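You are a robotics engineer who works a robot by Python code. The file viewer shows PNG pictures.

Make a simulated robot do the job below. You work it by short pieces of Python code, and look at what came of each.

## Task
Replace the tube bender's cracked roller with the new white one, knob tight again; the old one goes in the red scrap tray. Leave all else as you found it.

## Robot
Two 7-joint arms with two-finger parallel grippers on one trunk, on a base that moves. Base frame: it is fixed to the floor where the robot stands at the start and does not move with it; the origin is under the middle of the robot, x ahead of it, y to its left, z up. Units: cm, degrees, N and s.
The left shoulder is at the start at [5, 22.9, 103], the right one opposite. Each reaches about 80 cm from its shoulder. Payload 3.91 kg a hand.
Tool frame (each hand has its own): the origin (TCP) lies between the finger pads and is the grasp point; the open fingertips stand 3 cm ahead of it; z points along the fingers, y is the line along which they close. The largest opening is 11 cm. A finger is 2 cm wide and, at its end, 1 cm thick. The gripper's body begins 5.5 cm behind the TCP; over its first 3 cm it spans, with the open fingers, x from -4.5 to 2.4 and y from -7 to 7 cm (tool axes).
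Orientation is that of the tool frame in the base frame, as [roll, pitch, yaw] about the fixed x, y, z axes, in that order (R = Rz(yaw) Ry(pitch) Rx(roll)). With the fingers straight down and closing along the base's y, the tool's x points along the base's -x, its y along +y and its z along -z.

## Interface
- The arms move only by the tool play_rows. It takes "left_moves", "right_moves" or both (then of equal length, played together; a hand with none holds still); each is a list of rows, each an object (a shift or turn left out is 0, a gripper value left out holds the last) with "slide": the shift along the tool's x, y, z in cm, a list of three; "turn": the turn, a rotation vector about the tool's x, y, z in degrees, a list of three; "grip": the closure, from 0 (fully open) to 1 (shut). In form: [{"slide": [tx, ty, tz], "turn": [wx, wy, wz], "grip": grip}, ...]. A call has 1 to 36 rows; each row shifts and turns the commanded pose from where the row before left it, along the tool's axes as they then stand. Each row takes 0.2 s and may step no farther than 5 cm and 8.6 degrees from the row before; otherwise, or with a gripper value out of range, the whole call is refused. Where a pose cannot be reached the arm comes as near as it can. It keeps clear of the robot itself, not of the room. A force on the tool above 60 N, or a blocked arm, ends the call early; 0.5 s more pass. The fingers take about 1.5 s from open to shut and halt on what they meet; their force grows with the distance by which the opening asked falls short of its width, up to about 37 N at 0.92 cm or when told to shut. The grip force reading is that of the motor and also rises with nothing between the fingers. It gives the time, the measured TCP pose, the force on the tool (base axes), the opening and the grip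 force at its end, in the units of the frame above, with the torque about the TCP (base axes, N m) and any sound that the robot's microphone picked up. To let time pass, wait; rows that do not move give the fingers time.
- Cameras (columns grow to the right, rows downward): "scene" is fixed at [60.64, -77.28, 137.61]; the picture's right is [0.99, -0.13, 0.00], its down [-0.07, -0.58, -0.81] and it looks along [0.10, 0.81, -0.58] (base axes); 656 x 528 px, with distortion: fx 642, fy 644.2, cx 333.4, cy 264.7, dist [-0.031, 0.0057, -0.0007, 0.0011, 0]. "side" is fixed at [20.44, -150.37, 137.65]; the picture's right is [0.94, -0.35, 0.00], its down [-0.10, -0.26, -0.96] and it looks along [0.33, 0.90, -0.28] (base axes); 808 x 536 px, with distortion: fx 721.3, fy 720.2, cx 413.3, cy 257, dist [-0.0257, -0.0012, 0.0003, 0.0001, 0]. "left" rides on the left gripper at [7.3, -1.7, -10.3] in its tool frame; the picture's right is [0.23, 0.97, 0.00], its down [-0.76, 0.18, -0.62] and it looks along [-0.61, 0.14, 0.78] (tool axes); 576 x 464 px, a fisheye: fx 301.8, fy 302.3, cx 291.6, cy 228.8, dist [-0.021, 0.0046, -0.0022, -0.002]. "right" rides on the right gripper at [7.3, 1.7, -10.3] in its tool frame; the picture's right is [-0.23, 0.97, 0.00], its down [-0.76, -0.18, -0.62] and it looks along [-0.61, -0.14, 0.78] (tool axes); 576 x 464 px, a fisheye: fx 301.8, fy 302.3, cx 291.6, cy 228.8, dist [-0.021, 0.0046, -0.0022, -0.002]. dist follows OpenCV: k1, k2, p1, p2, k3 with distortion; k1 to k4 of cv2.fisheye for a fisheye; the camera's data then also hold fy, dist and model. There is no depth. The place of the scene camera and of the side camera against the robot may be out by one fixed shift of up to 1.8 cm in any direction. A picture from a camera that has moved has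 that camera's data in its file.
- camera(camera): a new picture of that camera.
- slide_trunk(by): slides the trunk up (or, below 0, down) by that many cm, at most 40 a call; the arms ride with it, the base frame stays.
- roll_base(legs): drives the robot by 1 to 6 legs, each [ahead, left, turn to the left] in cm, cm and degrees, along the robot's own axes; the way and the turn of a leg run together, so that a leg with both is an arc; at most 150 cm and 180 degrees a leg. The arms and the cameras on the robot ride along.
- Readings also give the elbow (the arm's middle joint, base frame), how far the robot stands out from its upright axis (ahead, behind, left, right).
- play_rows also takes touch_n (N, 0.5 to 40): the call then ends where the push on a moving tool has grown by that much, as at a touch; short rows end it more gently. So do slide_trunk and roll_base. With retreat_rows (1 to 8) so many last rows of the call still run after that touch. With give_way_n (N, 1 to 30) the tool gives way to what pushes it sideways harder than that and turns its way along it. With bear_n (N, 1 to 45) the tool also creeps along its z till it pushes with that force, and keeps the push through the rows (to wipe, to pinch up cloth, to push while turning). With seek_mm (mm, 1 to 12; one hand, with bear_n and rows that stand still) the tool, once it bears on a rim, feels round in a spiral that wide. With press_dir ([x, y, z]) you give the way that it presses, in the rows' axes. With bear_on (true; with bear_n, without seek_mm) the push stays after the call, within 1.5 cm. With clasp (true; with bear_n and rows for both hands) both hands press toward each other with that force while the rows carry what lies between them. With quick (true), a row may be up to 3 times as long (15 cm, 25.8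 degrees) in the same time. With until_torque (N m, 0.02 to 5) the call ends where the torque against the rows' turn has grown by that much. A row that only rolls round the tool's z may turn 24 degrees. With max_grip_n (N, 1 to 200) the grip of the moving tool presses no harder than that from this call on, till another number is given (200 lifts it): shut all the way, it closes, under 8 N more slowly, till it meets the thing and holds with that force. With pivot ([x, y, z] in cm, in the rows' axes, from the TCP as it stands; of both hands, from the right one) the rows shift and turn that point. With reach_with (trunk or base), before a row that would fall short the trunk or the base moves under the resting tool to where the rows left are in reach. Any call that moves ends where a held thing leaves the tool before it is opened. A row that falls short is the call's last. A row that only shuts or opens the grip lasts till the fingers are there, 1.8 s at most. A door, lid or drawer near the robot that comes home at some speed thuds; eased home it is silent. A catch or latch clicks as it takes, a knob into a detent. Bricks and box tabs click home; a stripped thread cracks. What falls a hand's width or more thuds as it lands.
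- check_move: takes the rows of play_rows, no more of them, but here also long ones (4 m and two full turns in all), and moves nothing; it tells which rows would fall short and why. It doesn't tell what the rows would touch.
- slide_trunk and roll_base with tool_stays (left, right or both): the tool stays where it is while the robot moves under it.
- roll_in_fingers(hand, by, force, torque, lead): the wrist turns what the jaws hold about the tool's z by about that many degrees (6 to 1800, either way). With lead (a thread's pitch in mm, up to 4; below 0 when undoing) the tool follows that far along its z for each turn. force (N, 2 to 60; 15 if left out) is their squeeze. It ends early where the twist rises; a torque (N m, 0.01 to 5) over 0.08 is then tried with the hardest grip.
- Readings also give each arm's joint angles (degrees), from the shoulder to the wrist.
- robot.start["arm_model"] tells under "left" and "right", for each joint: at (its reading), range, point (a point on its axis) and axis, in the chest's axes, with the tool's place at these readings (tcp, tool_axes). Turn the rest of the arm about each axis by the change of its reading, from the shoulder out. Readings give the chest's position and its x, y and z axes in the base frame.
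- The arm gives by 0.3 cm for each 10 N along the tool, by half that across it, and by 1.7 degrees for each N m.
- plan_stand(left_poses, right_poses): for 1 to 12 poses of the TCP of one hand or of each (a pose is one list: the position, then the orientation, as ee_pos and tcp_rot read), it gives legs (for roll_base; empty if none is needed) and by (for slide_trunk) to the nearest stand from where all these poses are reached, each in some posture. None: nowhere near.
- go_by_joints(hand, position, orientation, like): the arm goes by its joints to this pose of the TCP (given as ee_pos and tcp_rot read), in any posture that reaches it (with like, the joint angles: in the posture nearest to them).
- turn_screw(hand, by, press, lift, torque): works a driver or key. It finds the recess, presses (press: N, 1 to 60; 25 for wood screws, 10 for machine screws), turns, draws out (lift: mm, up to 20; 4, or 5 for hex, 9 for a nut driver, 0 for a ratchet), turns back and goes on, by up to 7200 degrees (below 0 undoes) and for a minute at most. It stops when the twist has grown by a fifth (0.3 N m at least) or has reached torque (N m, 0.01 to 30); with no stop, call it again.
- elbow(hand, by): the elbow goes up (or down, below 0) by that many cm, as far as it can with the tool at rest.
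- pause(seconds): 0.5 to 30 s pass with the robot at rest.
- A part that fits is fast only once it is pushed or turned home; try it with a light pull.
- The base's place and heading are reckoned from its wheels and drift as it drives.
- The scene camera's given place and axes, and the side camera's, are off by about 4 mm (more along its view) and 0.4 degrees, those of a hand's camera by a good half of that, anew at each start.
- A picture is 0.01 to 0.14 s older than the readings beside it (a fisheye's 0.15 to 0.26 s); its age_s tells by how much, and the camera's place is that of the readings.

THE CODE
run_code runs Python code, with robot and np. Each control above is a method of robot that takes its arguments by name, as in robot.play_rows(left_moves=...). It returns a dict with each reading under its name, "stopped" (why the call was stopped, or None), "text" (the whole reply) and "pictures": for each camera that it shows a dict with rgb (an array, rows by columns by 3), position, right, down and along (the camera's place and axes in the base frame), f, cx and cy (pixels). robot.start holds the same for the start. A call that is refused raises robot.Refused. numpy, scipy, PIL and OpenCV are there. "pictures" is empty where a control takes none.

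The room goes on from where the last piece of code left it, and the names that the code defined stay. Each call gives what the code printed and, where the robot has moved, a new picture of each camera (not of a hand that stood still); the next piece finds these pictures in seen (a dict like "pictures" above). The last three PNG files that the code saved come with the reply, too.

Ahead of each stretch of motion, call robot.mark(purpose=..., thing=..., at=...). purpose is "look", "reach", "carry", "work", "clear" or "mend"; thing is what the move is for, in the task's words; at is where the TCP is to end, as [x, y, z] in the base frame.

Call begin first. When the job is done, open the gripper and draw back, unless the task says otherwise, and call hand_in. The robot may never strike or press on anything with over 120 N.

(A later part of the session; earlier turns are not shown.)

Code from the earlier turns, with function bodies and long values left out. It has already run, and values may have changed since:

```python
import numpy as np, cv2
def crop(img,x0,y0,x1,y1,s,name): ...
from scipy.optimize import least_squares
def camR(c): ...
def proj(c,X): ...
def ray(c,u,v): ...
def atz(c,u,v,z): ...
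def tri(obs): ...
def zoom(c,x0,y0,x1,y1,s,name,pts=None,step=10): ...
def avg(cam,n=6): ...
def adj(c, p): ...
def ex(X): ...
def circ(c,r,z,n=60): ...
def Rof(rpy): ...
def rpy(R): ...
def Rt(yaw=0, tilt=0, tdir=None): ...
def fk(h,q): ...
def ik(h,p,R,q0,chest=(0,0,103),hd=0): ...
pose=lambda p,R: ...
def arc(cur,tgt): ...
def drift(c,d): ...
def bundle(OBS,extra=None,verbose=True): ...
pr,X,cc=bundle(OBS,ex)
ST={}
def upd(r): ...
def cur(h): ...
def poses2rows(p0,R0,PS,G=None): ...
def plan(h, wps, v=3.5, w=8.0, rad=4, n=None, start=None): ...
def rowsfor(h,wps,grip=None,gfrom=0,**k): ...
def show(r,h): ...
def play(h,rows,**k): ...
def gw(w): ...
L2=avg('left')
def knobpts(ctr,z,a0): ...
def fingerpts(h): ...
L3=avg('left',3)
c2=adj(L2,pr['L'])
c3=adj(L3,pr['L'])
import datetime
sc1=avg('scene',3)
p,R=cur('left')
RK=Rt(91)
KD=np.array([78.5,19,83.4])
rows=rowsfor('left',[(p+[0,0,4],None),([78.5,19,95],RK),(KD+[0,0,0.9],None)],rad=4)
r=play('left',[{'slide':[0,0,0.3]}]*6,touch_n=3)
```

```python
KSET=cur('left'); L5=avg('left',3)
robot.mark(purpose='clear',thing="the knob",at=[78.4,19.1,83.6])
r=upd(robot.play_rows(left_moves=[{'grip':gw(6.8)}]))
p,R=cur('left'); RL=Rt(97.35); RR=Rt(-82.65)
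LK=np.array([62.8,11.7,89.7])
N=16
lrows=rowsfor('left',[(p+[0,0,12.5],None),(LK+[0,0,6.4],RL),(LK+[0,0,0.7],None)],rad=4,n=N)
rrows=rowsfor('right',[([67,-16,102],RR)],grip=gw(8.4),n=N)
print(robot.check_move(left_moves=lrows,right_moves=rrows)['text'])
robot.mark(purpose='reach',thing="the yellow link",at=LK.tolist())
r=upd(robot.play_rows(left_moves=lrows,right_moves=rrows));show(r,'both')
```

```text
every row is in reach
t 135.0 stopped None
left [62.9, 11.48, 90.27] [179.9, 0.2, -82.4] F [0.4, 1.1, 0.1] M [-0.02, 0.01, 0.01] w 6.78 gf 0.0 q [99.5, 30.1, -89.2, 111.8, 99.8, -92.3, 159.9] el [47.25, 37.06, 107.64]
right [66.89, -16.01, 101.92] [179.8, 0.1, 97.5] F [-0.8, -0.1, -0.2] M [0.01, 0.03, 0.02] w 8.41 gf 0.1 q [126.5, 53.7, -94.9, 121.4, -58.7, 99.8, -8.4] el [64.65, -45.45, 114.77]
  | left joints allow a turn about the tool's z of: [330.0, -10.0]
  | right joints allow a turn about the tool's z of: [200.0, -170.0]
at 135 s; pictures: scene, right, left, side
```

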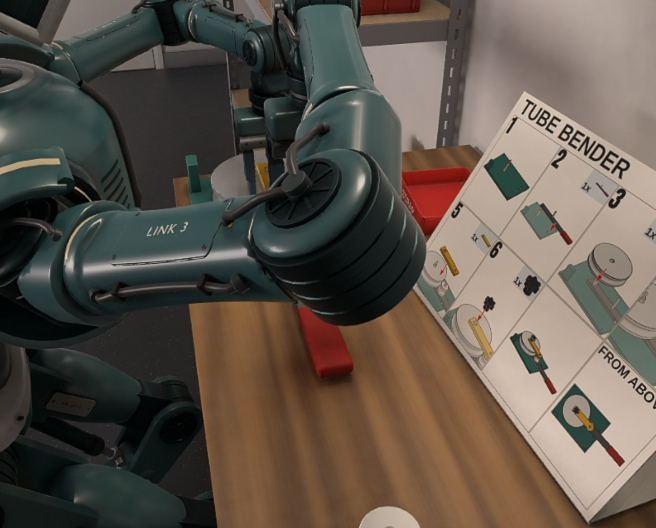

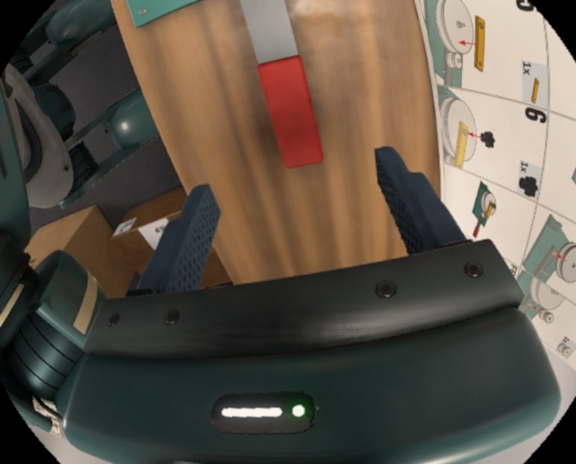

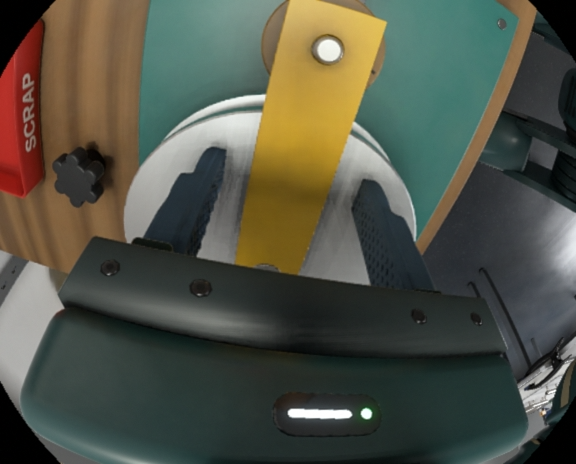

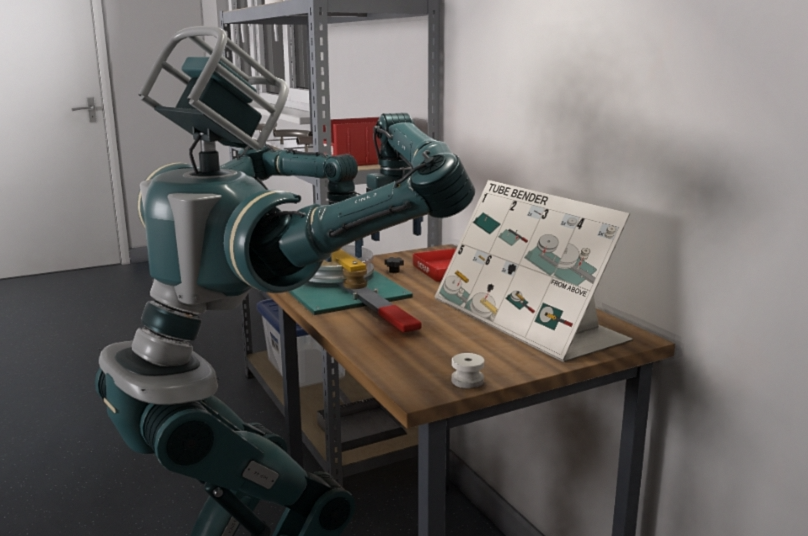

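```python
L6=avg('left'); c=adj(L6,pr['L'])
zoom(L6,250,0,400,130,8,'a.png')
zoom(L6,190,130,400,290,6,'b.png')
```

```text
at 135 s; pictures: a.png, b.png
```

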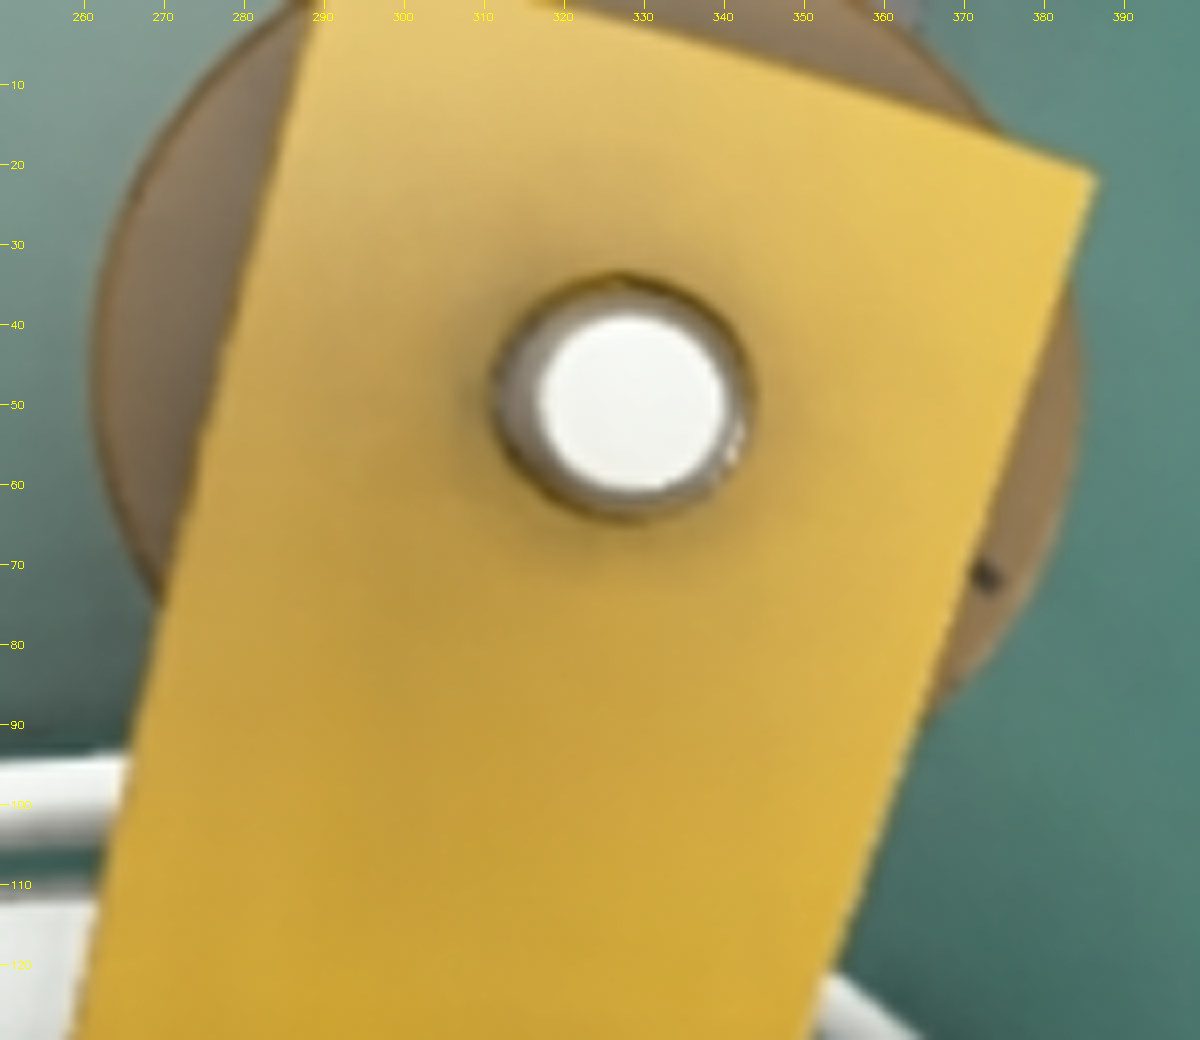

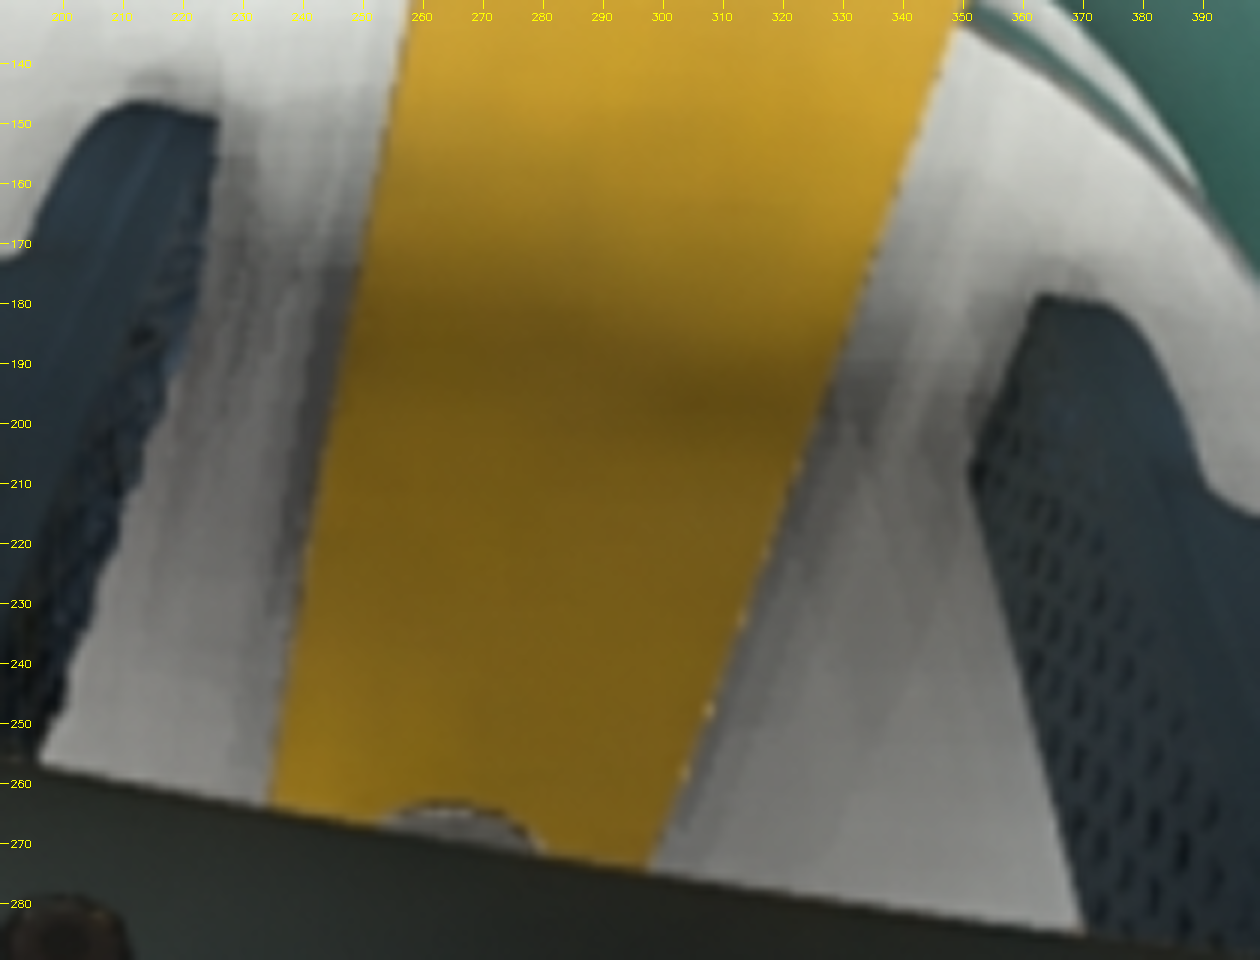

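```python
p,R=cur('left')
tl=lambda Q:(R.T@(Q-p)).round(2)
for z in (87.3,87.53,87.8):
    print(z,'left edge',[tl(atz(c,*q,z)) for q in [(289.2,1),(269.7,76),(258,129),(245.3,195),(234.5,263)]])
    print('  right edge',[tl(atz(c,*q,z)) for q in [(387,21.7),(366,87),(351,128),(327.5,195),(297.5,274)]])
    print('  hole',[tl(atz(c,*q,z)) for q in [(310.3,49),(344.5,50),(327.5,33.3),(328,65.3)]],atz(c,327.5,49.3,z).round(2))
print('pin top',[tl(atz(c,*q,87.94)) for q in [(316.8,49),(340.2,50.5),(328.5,38.7),(328.5,61)]],atz(c,328.5,49.8,87.94))
print('fingers')
def attz(c,u,v,z):
    o,d=ray(c,u,v); o=R.T@(o-p); d=R.T@d; return (o+d*(z-o[2])/d[2]).round(2)
print([attz(c,*q,3) for q in [(226,149.5),(362.5,178.5),(351,207)]],ST['left_width'])
```

```text
87.3 left edge [array([ 8.39, -2.11,  2.94]), array([ 4.94, -2.16,  2.95]), array([ 2.39, -2.18,  2.96]), array([-1.3 , -2.2 ,  2.97]), array([-6.39, -2.21,  2.99])]
  right edge [array([8.72, 2.  , 2.94]), array([5.53, 2.01, 2.95]), array([3.45, 1.95, 2.96]), array([-0.35,  1.94,  2.97]), array([-6.47,  1.86,  3.  ])]
  hole [array([ 6.51, -0.78,  2.95]), array([6.86, 0.62, 2.95]), array([ 7.38, -0.26,  2.94]), array([6.  , 0.13, 2.95])] [63.86  4.87 87.3 ]
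87.53 left edge [array([ 8.37, -2.11,  2.71]), array([ 4.98, -2.16,  2.72]), array([ 2.48, -2.17,  2.73]), array([-1.15, -2.2 ,  2.74]), array([-6.16, -2.2 ,  2.76])]
  right edge [array([8.69, 1.93, 2.71]), array([5.56, 1.94, 2.72]), array([3.51, 1.89, 2.73]), array([-0.22,  1.88,  2.74]), array([-6.22,  1.79,  2.76])]
  hole [array([ 6.52, -0.8 ,  2.72]), array([6.87, 0.57, 2.72]), array([ 7.38, -0.29,  2.71]), array([6.02, 0.09, 2.72])] [63.89  4.87 87.53]
87.8 left edge [array([ 8.35, -2.1 ,  2.44]), array([ 5.03, -2.15,  2.45]), array([ 2.58, -2.17,  2.46]), array([-0.97, -2.19,  2.47]), array([-5.87, -2.19,  2.49])]
  right edge [array([8.66, 1.85, 2.44]), array([5.59, 1.86, 2.45]), array([3.59, 1.81, 2.46]), array([-0.06,  1.8 ,  2.47]), array([-5.94,  1.72,  2.49])]
  hole [array([ 6.54, -0.82,  2.45]), array([6.88, 0.52, 2.45]), array([ 7.38, -0.32,  2.44]), array([6.05, 0.05, 2.45])] [63.93  4.86 87.8 ]
pin top [array([ 6.61, -0.58,  2.31]), array([6.81, 0.34, 2.31]), array([ 7.16, -0.24,  2.3 ]), array([6.24, 0.  , 2.31])] [63.90423315  4.85756439 87.94      ]
fingers
[array([ 1.05, -3.51,  3.  ]), array([1.01, 3.41, 3.  ]), array([-0.79,  3.42,  3.  ])] 6.78
at 135 s; pictures: none, as the robot has not moved
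```

```python
r=play('left',[{'slide':[0,-0.1,0.6],'turn':[0,0,0.45],'grip':gw(5.0)},{'grip':1.0}],max_grip_n=200)
L7=avg('left'); LGRIP=cur('left'); qLG=ST['left_joint angles']
zoom(L7,190,0,420,290,4,'a.png')
```

```text
t 136.3 stopped None
left [62.93, 11.66, 89.62] [-180.0, 0.1, -82.8] F [0.0, 0.4, -0.4] M [-0.03, -0.05, -0.01] w 3.98 gf 36.6 q [98.9, 30.3, -89.6, 112.0, 98.9, -91.8, 159.4] el [47.03, 37.36, 107.6]
  | left joints allow a turn about the tool's z of: [330.0, -10.0]
at 136 s; pictures: scene, left, side, a.png
```

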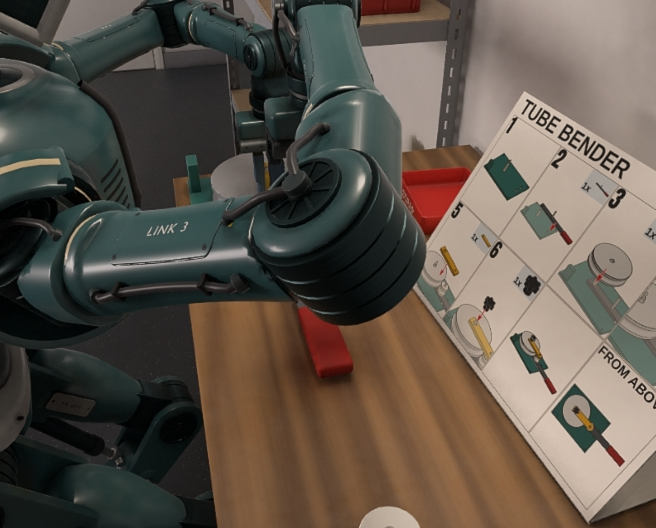

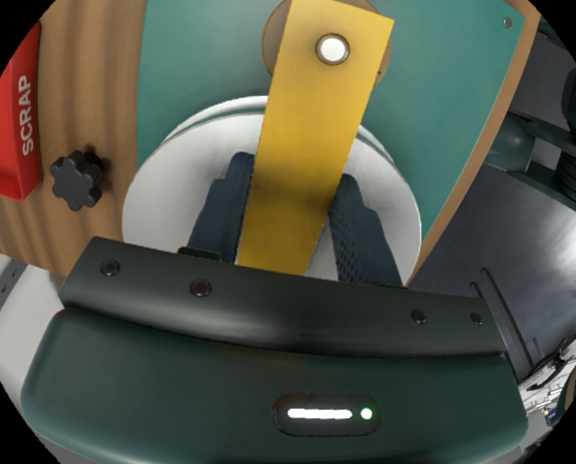

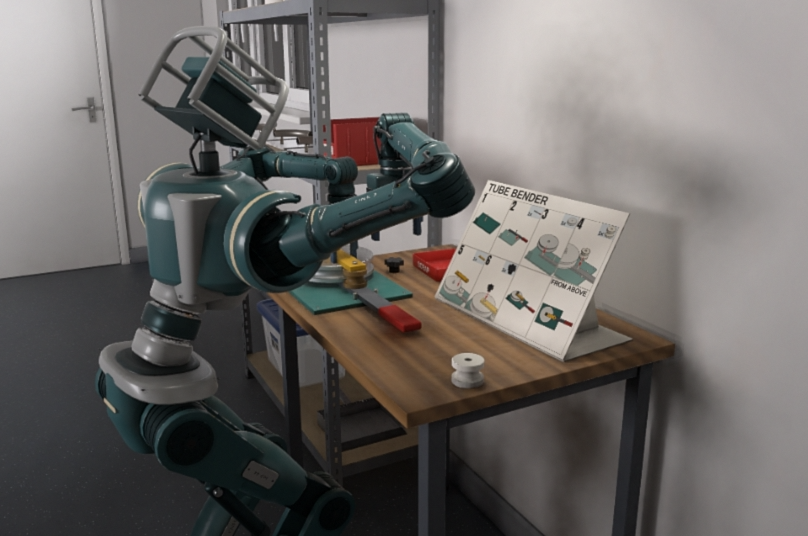

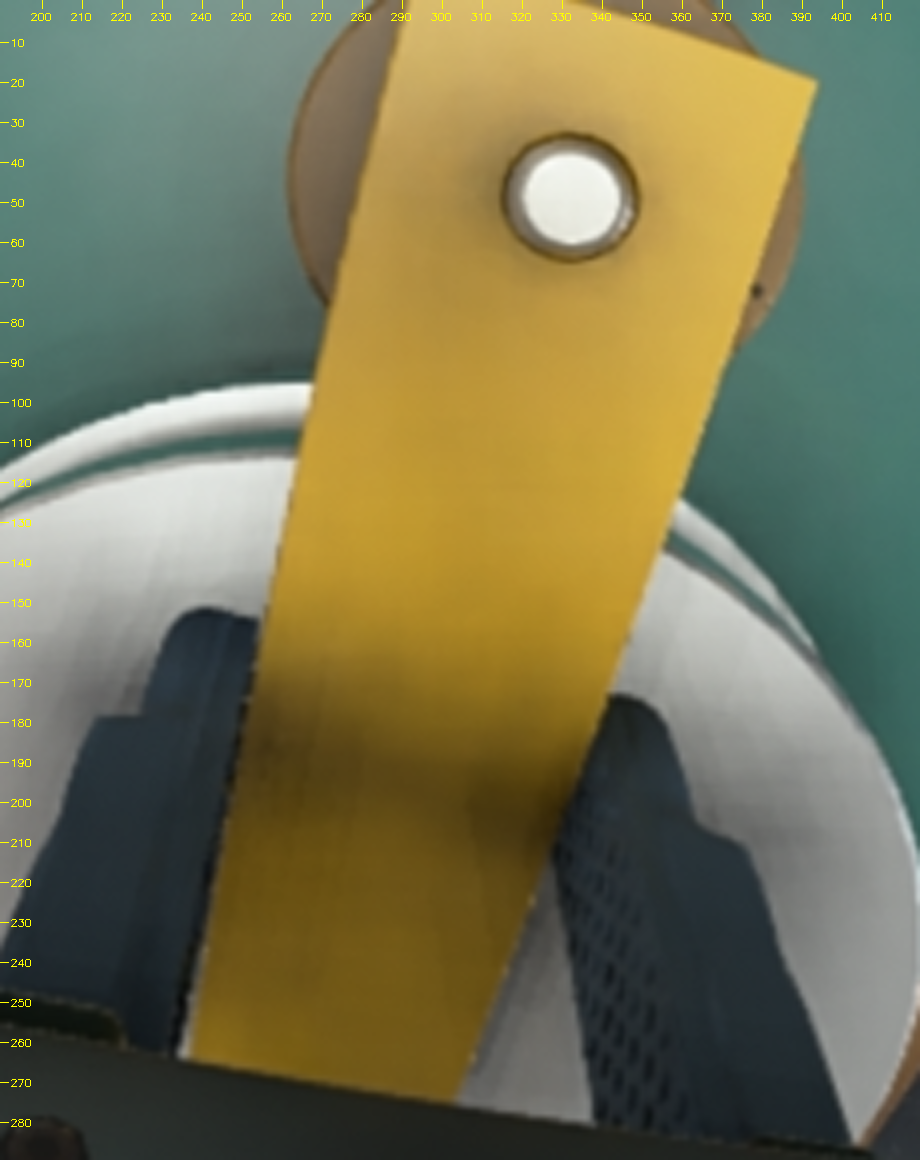

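```python
robot.mark(purpose='carry',thing="the yellow link, off its pins and aside",at=[53,31,98])
r=play('left',[{'slide':[0,0,-0.25]}]+[{'slide':[0,0,-0.45]}]*7,touch_n=15)
L8=avg('left'); LUP=cur('left'); qLUP=ST['left_joint angles']
zoom(L8,190,0,420,290,4,'a.png')
```

```text
t 138.3 stopped None
left [62.93, 11.67, 93.1] [179.9, 0.1, -82.8] F [-0.3, 0.0, -5.8] M [-0.01, 0.02, 0.01] w 3.98 gf 37.0 q [101.9, 29.9, -86.7, 110.5, 102.9, -95.2, 159.1] el [47.46, 36.81, 109.16]
  | left joints allow a turn about the tool's z of: [330.0, -10.0]
at 138 s; pictures: scene, left, side, a.png
```

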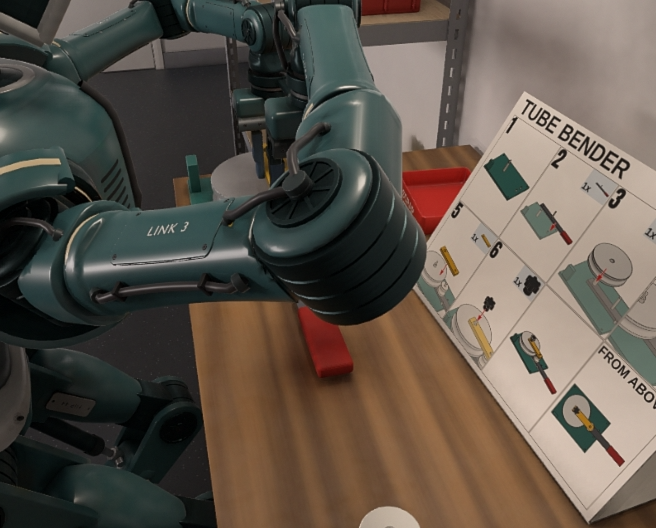

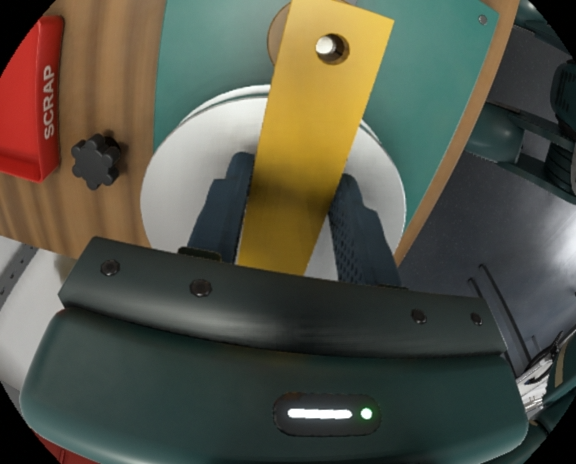

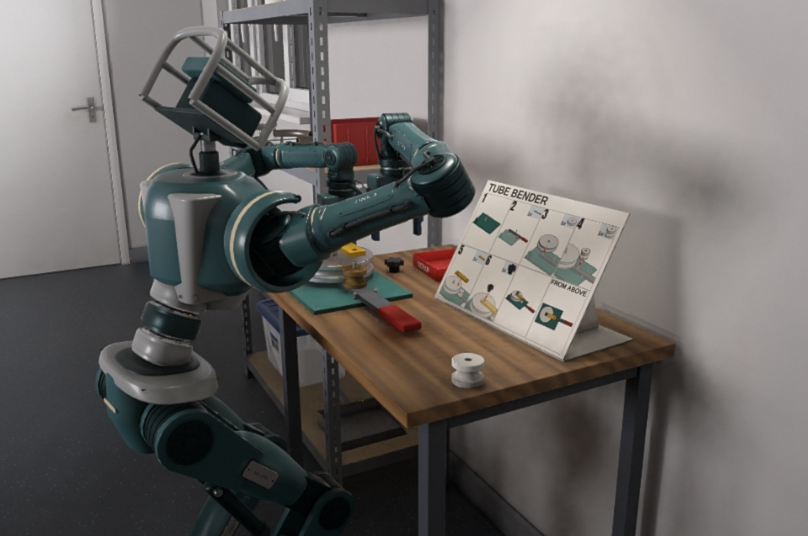

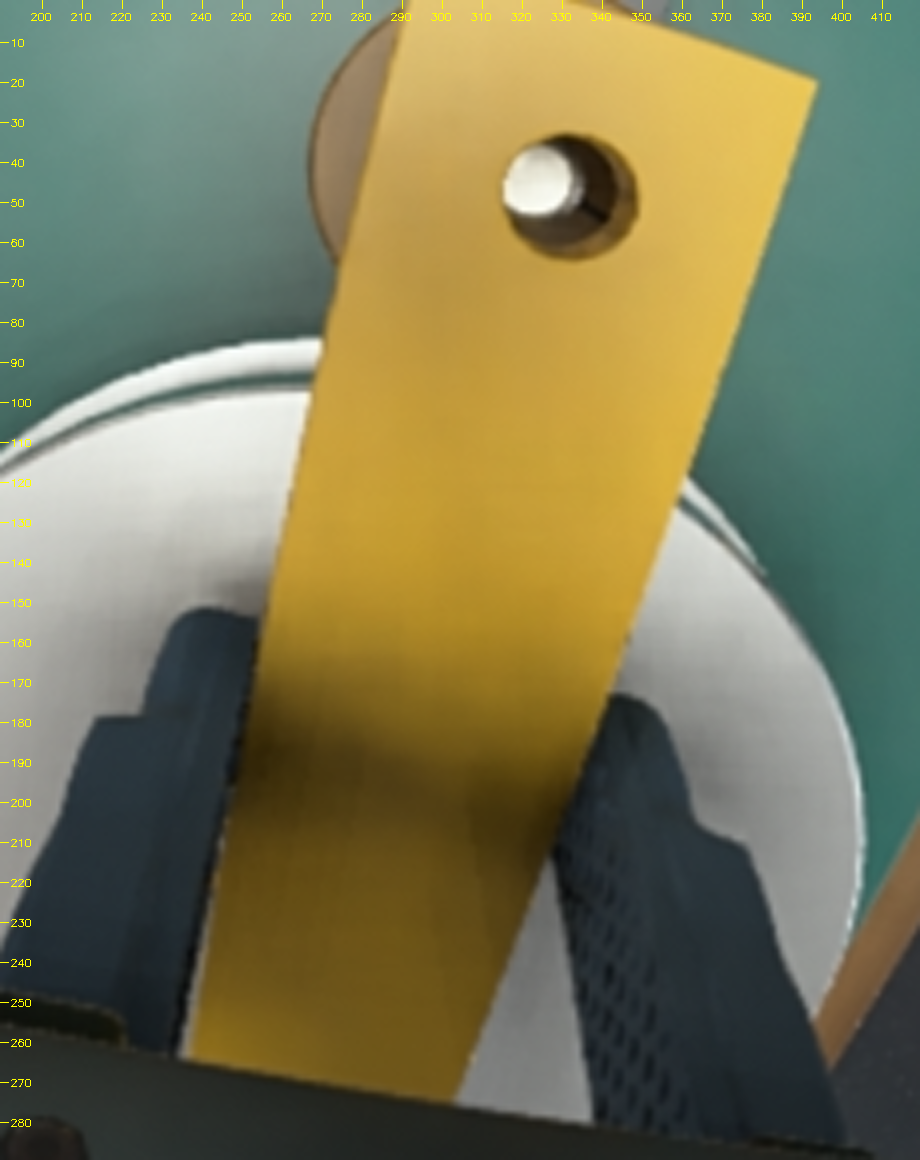

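```python
p,R=cur('left')
OR=np.array([63.6,4.86,85.5])
lrows=rowsfor('left',[(p+[0,0,1.5],None),([53,31,96],None)],rad=1.5,n=9)
rrows=rowsfor('right',[(OR+[0,0,9.5],RR),(OR,None)],rad=4,n=14)
lrows+= [{}]*(len(rrows)-len(lrows))
print(robot.check_move(left_moves=lrows,right_moves=rrows)['text'])
robot.mark(purpose='reach',thing="the cracked roller",at=OR.tolist())
r=upd(robot.play_rows(left_moves=lrows,right_moves=rrows));show(r,'both')
R2=avg('right')
zoom(R2,180,100,420,290,5,'a.png')
```

```text
every row is in reach
t 141.4 stopped None
left [53.1, 30.84, 96.02] [179.9, 0.1, -82.8] F [-0.6, -0.3, -6.2] M [0.02, 0.03, -0.03] w 3.98 gf 37.0 q [103.8, 69.0, -81.5, 121.0, 105.5, -105.7, 132.0] el [28.32, 45.89, 106.37]
right [63.53, 4.65, 85.55] [179.9, 0.2, 97.4] F [0.2, -0.2, -0.2] M [0.0, -0.04, -0.04] w 8.41 gf 0.1 q [108.0, 13.2, -105.6, 106.3, -75.9, 74.9, 11.0] el [70.59, -23.28, 112.02]
  | left joints allow a turn about the tool's z of: [300.0, -40.0]
  | right joints allow a turn about the tool's z of: [200.0, -180.0]
at 141 s; pictures: scene, right, left, side, a.png
```

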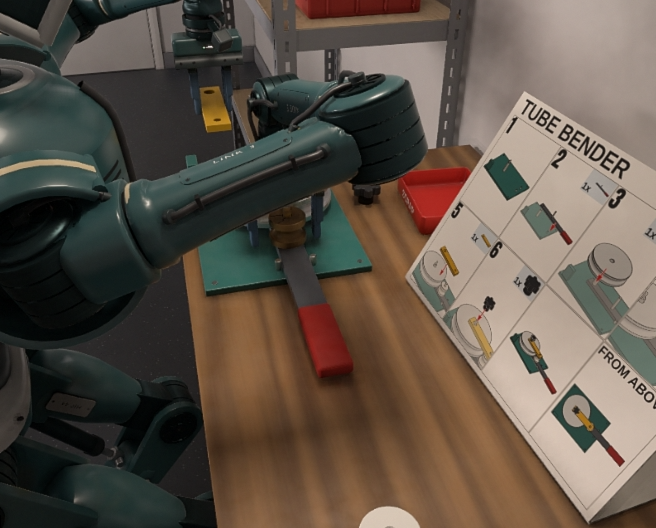

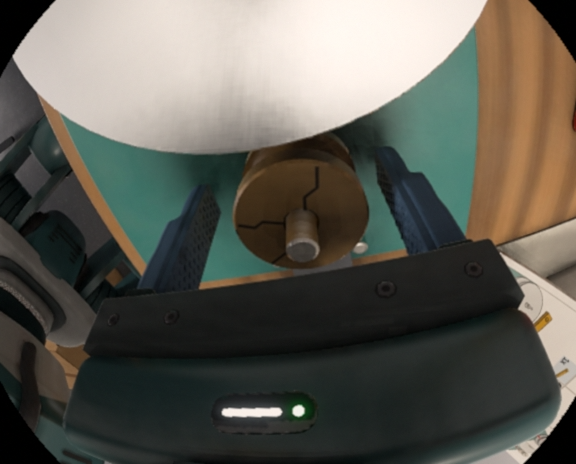

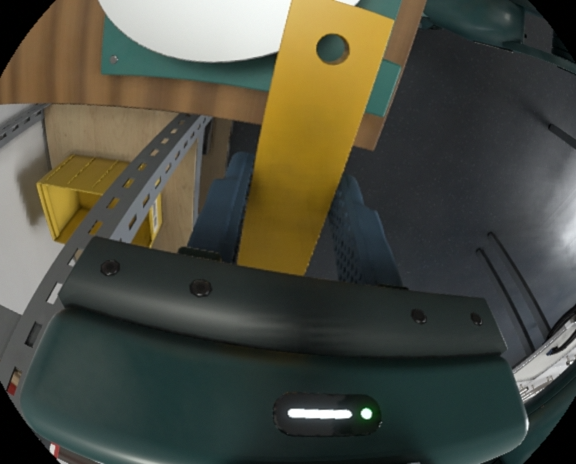

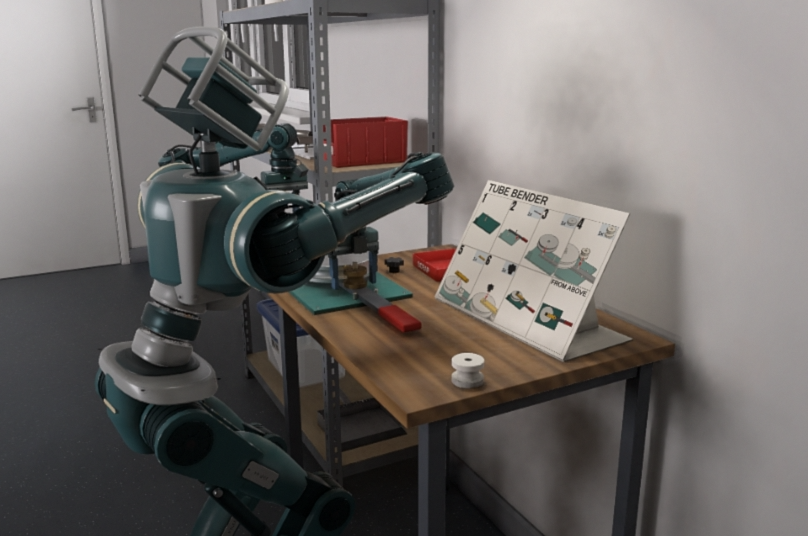

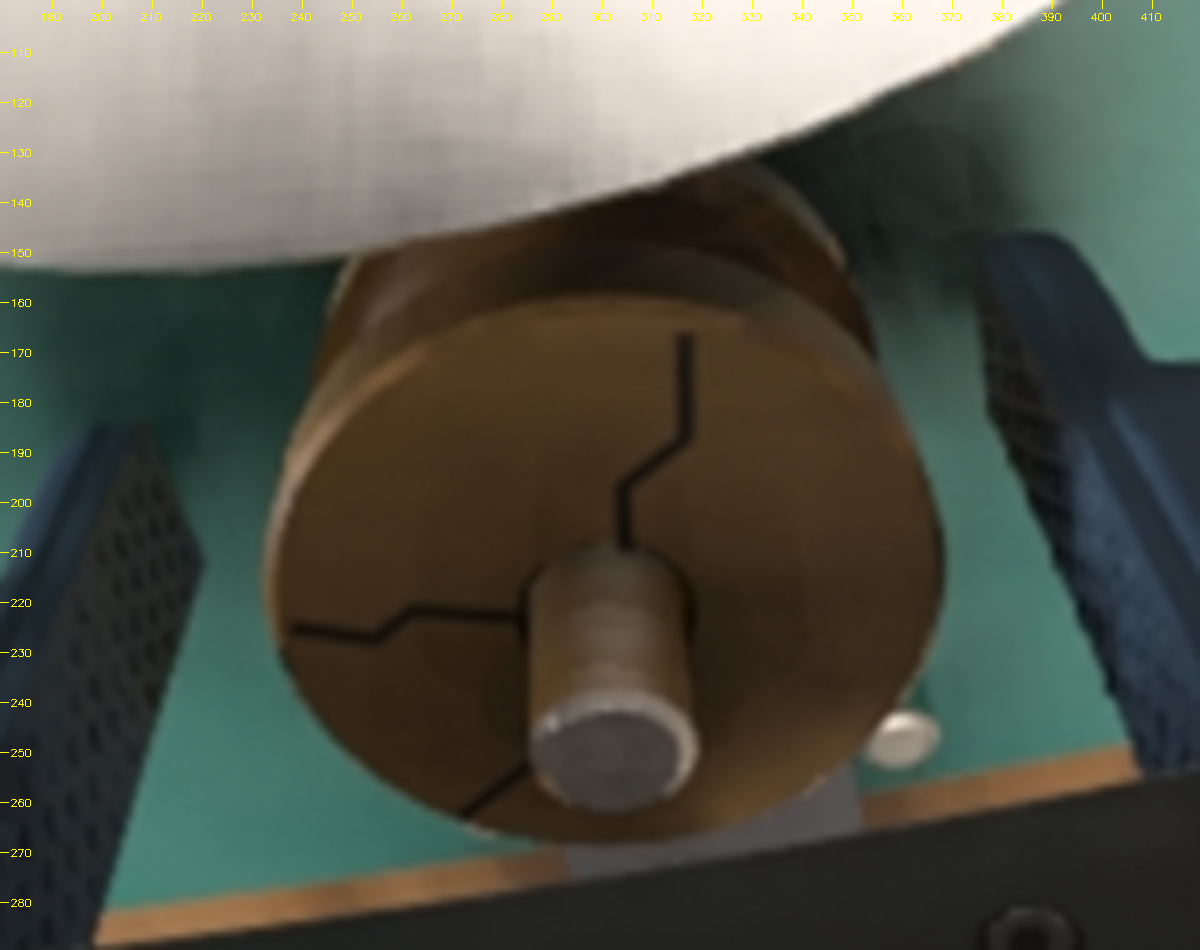

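```python
def toolcam(c,h,pose=None):
    p,R=pose or cur(h); c=adj(c,pr['L' if h=='left' else 'R']); d=dict(c)
    d['position']=R.T@(c['position']-p)
    for k in('right','down','along'): d[k]=R.T@c[k]
    return d
def fitcirc(c,px,z):
    Q=np.array([atz(c,u,v,z) for u,v in px])[:,:2]
    s=least_squares(lambda v:np.hypot(*(Q-v[:2]).T)-v[2],[*Q.mean(0),1]); return s.x.round(3),np.abs(s.fun).max().round(3)
RC=toolcam(R2,'right')
print('fingers',[atz(RC,*q,3).round(2) for q in [(208,184),(220,212.5),(374.5,149),(377,181)]])
rim=[(232,215),(235,229),(250,250.5),(272,264),(300,268),(330,262),(350,251),(363,232),(368.3,212),(300,158.5),(262,168),(345,170)]
pintop=[(286.3,249.5),(301.5,241.3),(316,249),(302,261.3),(291,243.5),(311,243.3)]
for z in(-0.5,-0.7,-0.9): print(z,fitcirc(RC,rim,z),fitcirc(RC,pintop,z-1.7))
print(RC['position'])
```

```text
fingers [array([ 1.16, -3.82,  3.  ]), array([-0.68, -3.85,  3.  ]), array([1.18, 4.69, 3.  ]), array([-0.63,  4.66,  3.  ])]
-0.5 (array([0.355, 0.782, 2.735]), np.float64(0.038)) (array([0.233, 0.741, 0.516]), np.float64(0.036))
-0.7 (array([0.501, 0.809, 2.678]), np.float64(0.037)) (array([0.414, 0.775, 0.503]), np.float64(0.035))
-0.9 (array([0.647, 0.837, 2.622]), np.float64(0.036)) (array([0.594, 0.809, 0.49 ]), np.float64(0.034))
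[  7.42600222   2.10661018 -10.18347103]
at 141 s; pictures: none, as the robot has not moved
```

```python
r=play('right',[{'slide':[0.1,0.35,0],'grip':gw(6.6)},{'grip':1.0}],max_grip_n=25)
R3=avg('right'); RGRIP=cur('right'); qRG=ST['right_joint angles']
zoom(R3,180,100,420,290,5,'a.png')
```

```text
t 142.9 stopped None
right [64.02, 4.94, 85.49] [-180.0, -0.1, 97.5] F [-0.1, -1.1, -0.4] M [-0.06, 0.05, 0.01] w 5.57 gf 21.4 q [107.7, 13.4, -105.6, 105.7, -76.0, 74.8, 10.2] el [70.83, -23.21, 111.85]
  | right joints allow a turn about the tool's z of: [200.0, -180.0]
at 143 s; pictures: scene, right, side, a.png
```

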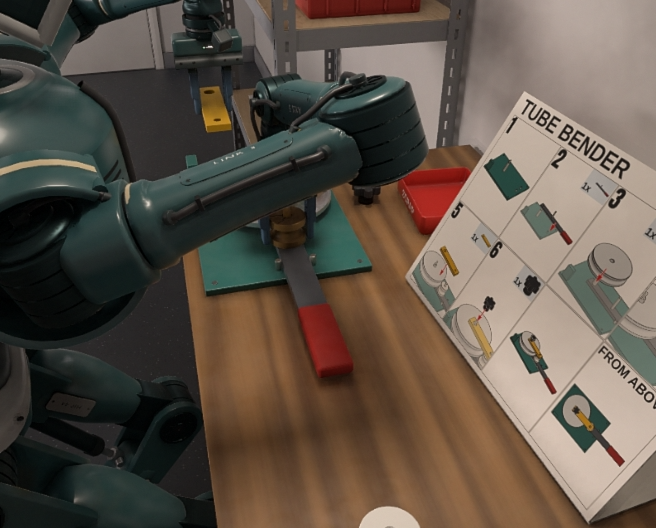

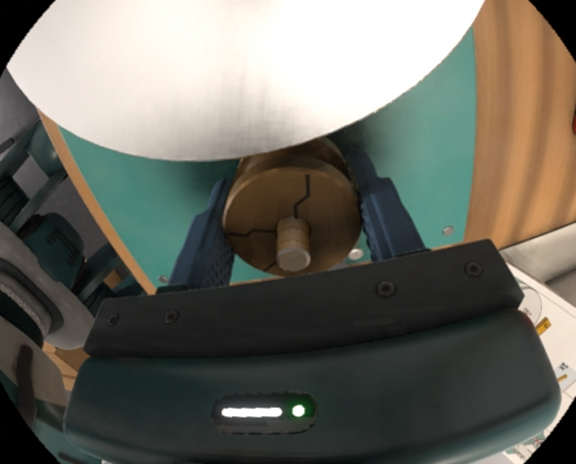

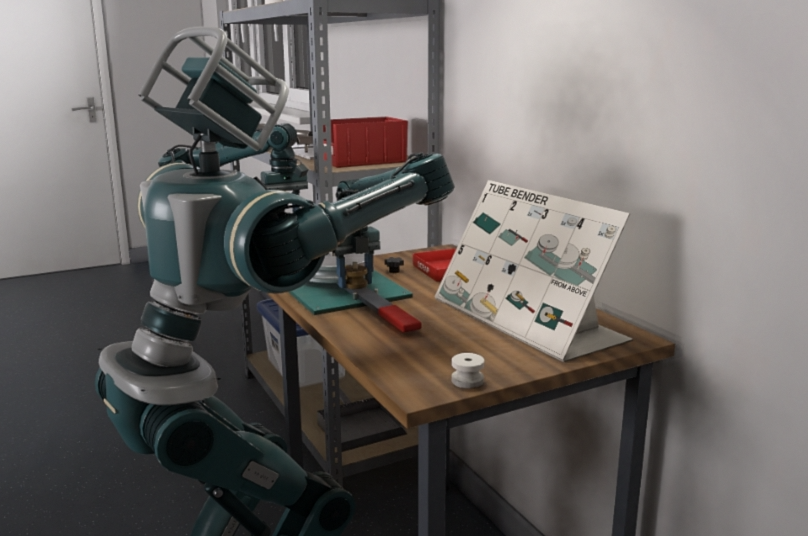

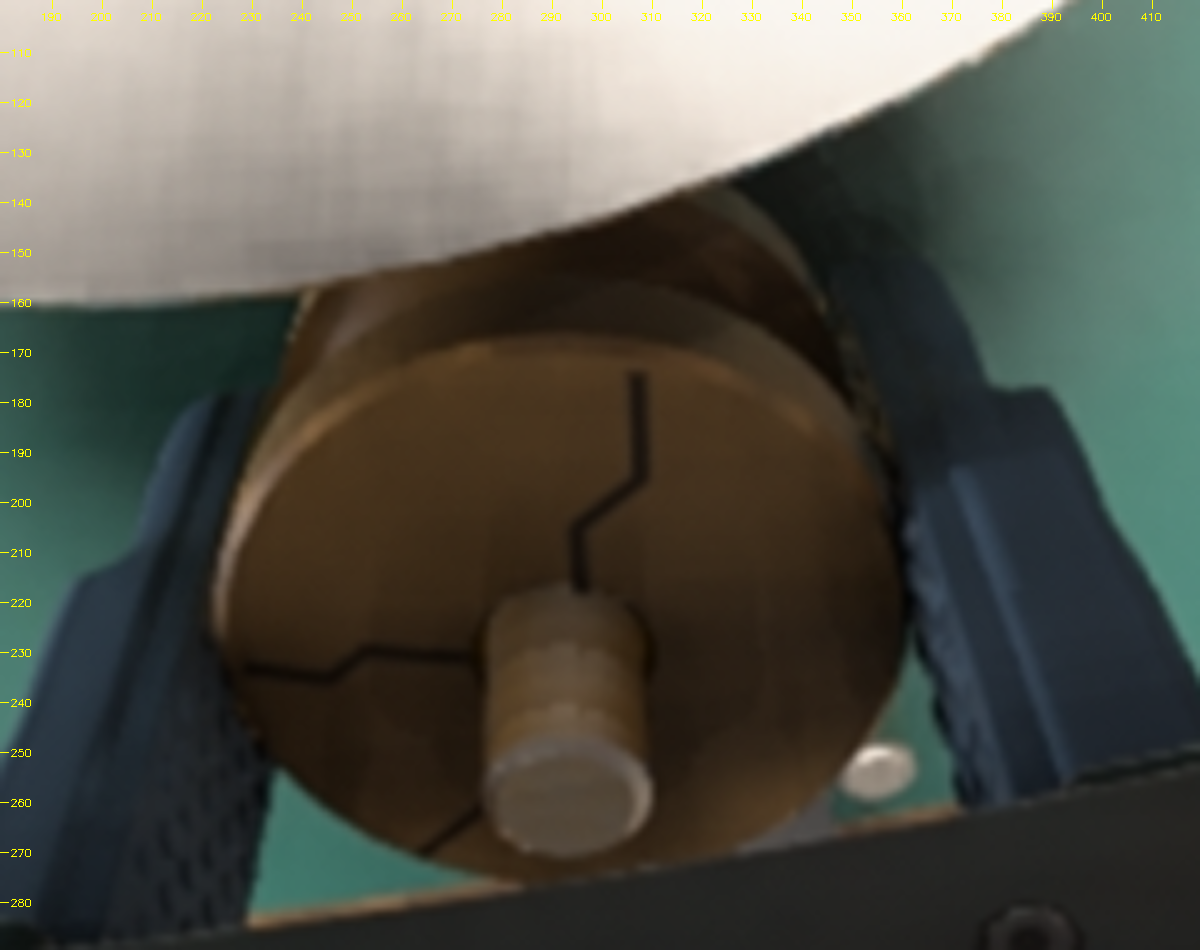

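```python
sc=cc['sc'];sd=cc['sd']
for z in (82.5,83):
  print('tray',z,[atz(sc,*p,z).round(1) for p in [(398,172),(423,217),(468,166.5)]],[atz(adj(L8,pr['L']),*q,z).round(1) for q in [(43,17),(40,181)]])
robot.mark(purpose='carry',thing="the cracked roller, to the red scrap tray",at=[89.4,13.2,84])
r=play('right',[{'slide':[0,0,-0.3]}]+[{'slide':[0,0,-0.5]}]*13+[{'slide':[0,0,-0.3]}],touch_n=12)
R4=avg('right'); RUP=cur('right'); qRUP=ST['right_joint angles']
```

```text
tray 82.5 [array([84.7, 23.5, 82.5]), array([85.5,  7.8, 82.5]), array([97.9, 24. , 82.5])] [array([85.9,  6.7, 82.5]), array([86. , 23.2, 82.5])]
tray 83 [array([84.5, 22.5, 83. ]), array([85.2,  7. , 83. ]), array([97.5, 23. , 83. ])] [array([85.4,  6.6, 83. ]), array([85.5, 22.7, 83. ])]
t 146.4 stopped None
right [63.83, 4.96, 92.65] [-180.0, -0.2, 97.5] F [-1.0, 0.1, -1.4] M [-0.01, -0.03, -0.01] w 5.57 gf 21.6 q [114.3, 14.3, -99.8, 103.3, -67.7, 81.6, 7.4] el [69.96, -24.45, 115.24]
  | right joints allow a turn about the tool's z of: [210.0, -180.0]
at 146 s; pictures: scene, right, side
```

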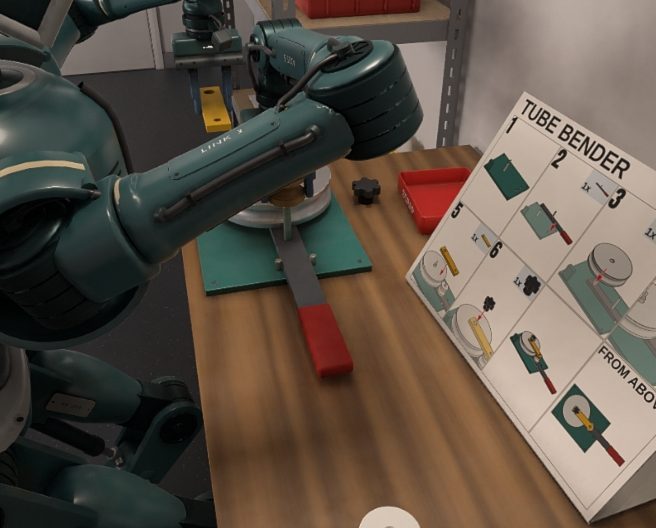

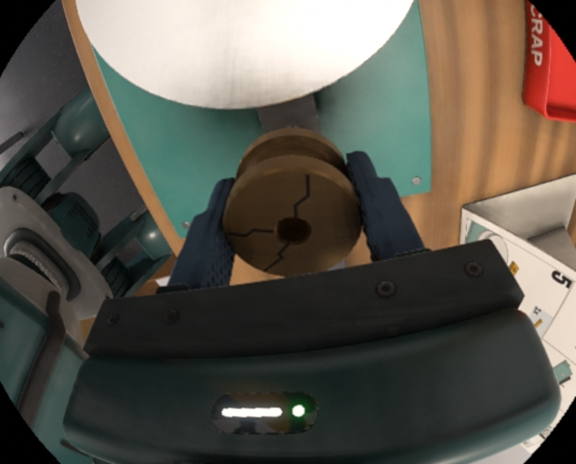

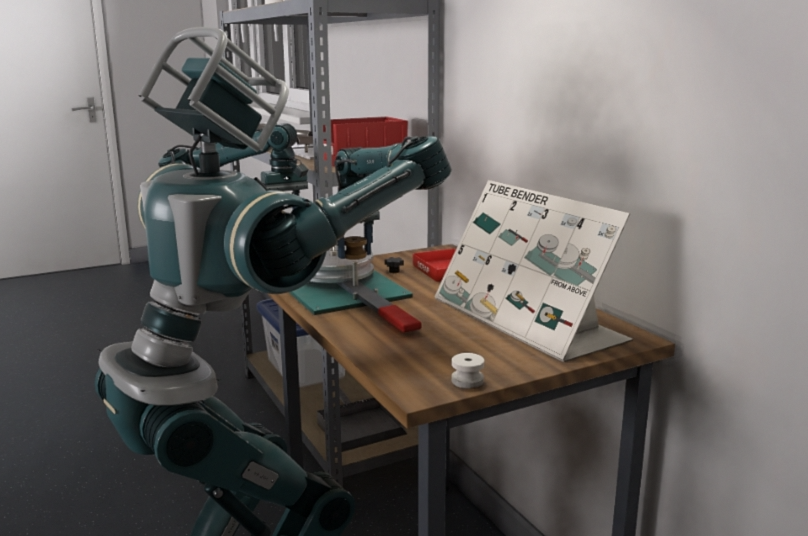

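```python
p,R=cur('right'); RT=Rt(-138,14,42); TP=np.array([89.8,13.2,84.0])
rows=rowsfor('right',[(TP+[-0.6,-0.4,8.5],RT),(TP+[0,0,0.9],None)],rad=3.5)
print(len(rows),robot.check_move(right_moves=rows)['text'])
print(ik('right',TP,RT,np.array(ST['right_joint angles']),np.array(ST['chest position']),19.7))
```

```text
12 every row is in reach
(array([  96.,   -3., -109.,   38.,  -75.,   70.,   18.]), 0.0, array([ 69., -14., 106.]))
at 146 s; pictures: scene, side
```

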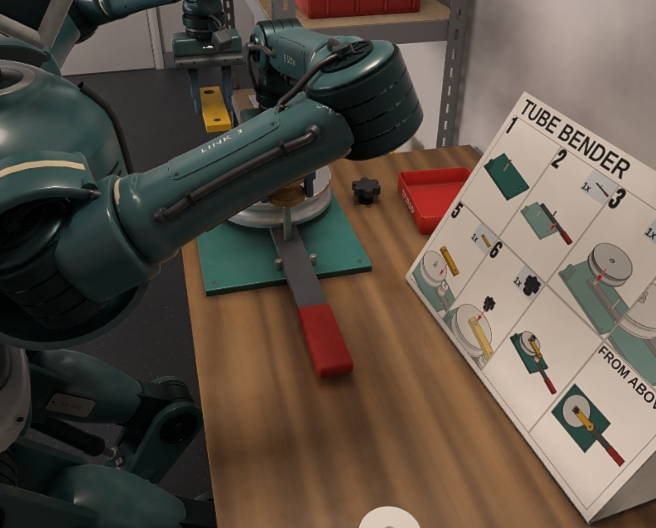

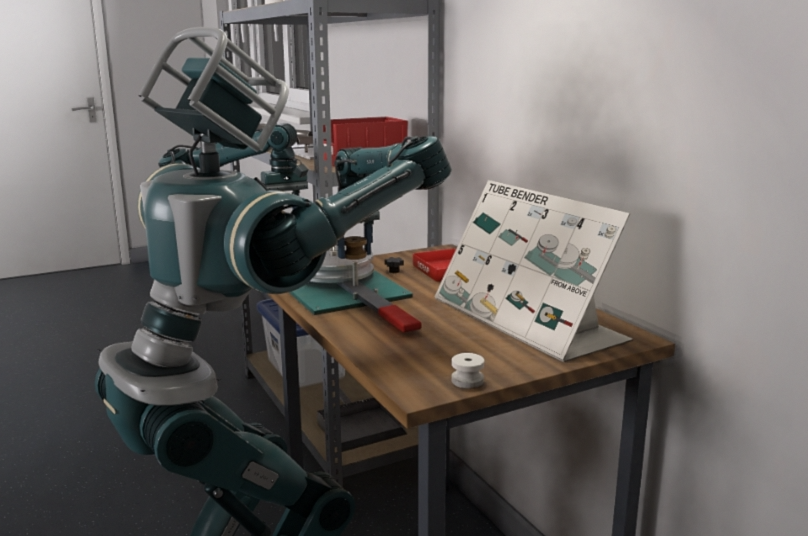

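```python
r=play('right',rows)
dn=(RT.T@np.array([0,0,-0.3])).tolist()
if r['stopped'] is None: r=play('right',[{'slide':dn}]*7,touch_n=3)
```

```text
t 149.1 stopped None
right [89.89, 13.07, 84.72] [-180.0, -13.7, 41.9] F [0.3, -0.1, -0.2] M [-0.03, 0.0, -0.01] w 5.57 gf 21.7 q [96.0, -3.7, -108.1, 36.8, -75.6, 70.8, 17.2] el [69.05, -14.36, 105.7]
  | right joints allow a turn about the tool's z of: [160.0, -190.0]
t 150.4 stopped stopped in row 4 (right hand): the force on the tool changed by as much as was asked; the commanded pose now lies on the row's line, as far along as the tool got
right [89.91, 13.2, 84.06] [-180.0, -13.7, 42.0] F [-0.5, 0.5, -1.2] M [-0.02, 0.03, 0.0] w 5.57 gf 21.3 q [95.3, -3.9, -108.2, 36.4, -75.8, 70.3, 17.1] el [69.0, -14.07, 105.26]
  | right joints allow a turn about the tool's z of: [150.0, -190.0]
  | stopped in row 4 (right hand): the force on the tool changed by as much as was asked; the commanded pose now lies on the row's line, as far along as the tool got
at 150 s; pictures: scene, right, side
```

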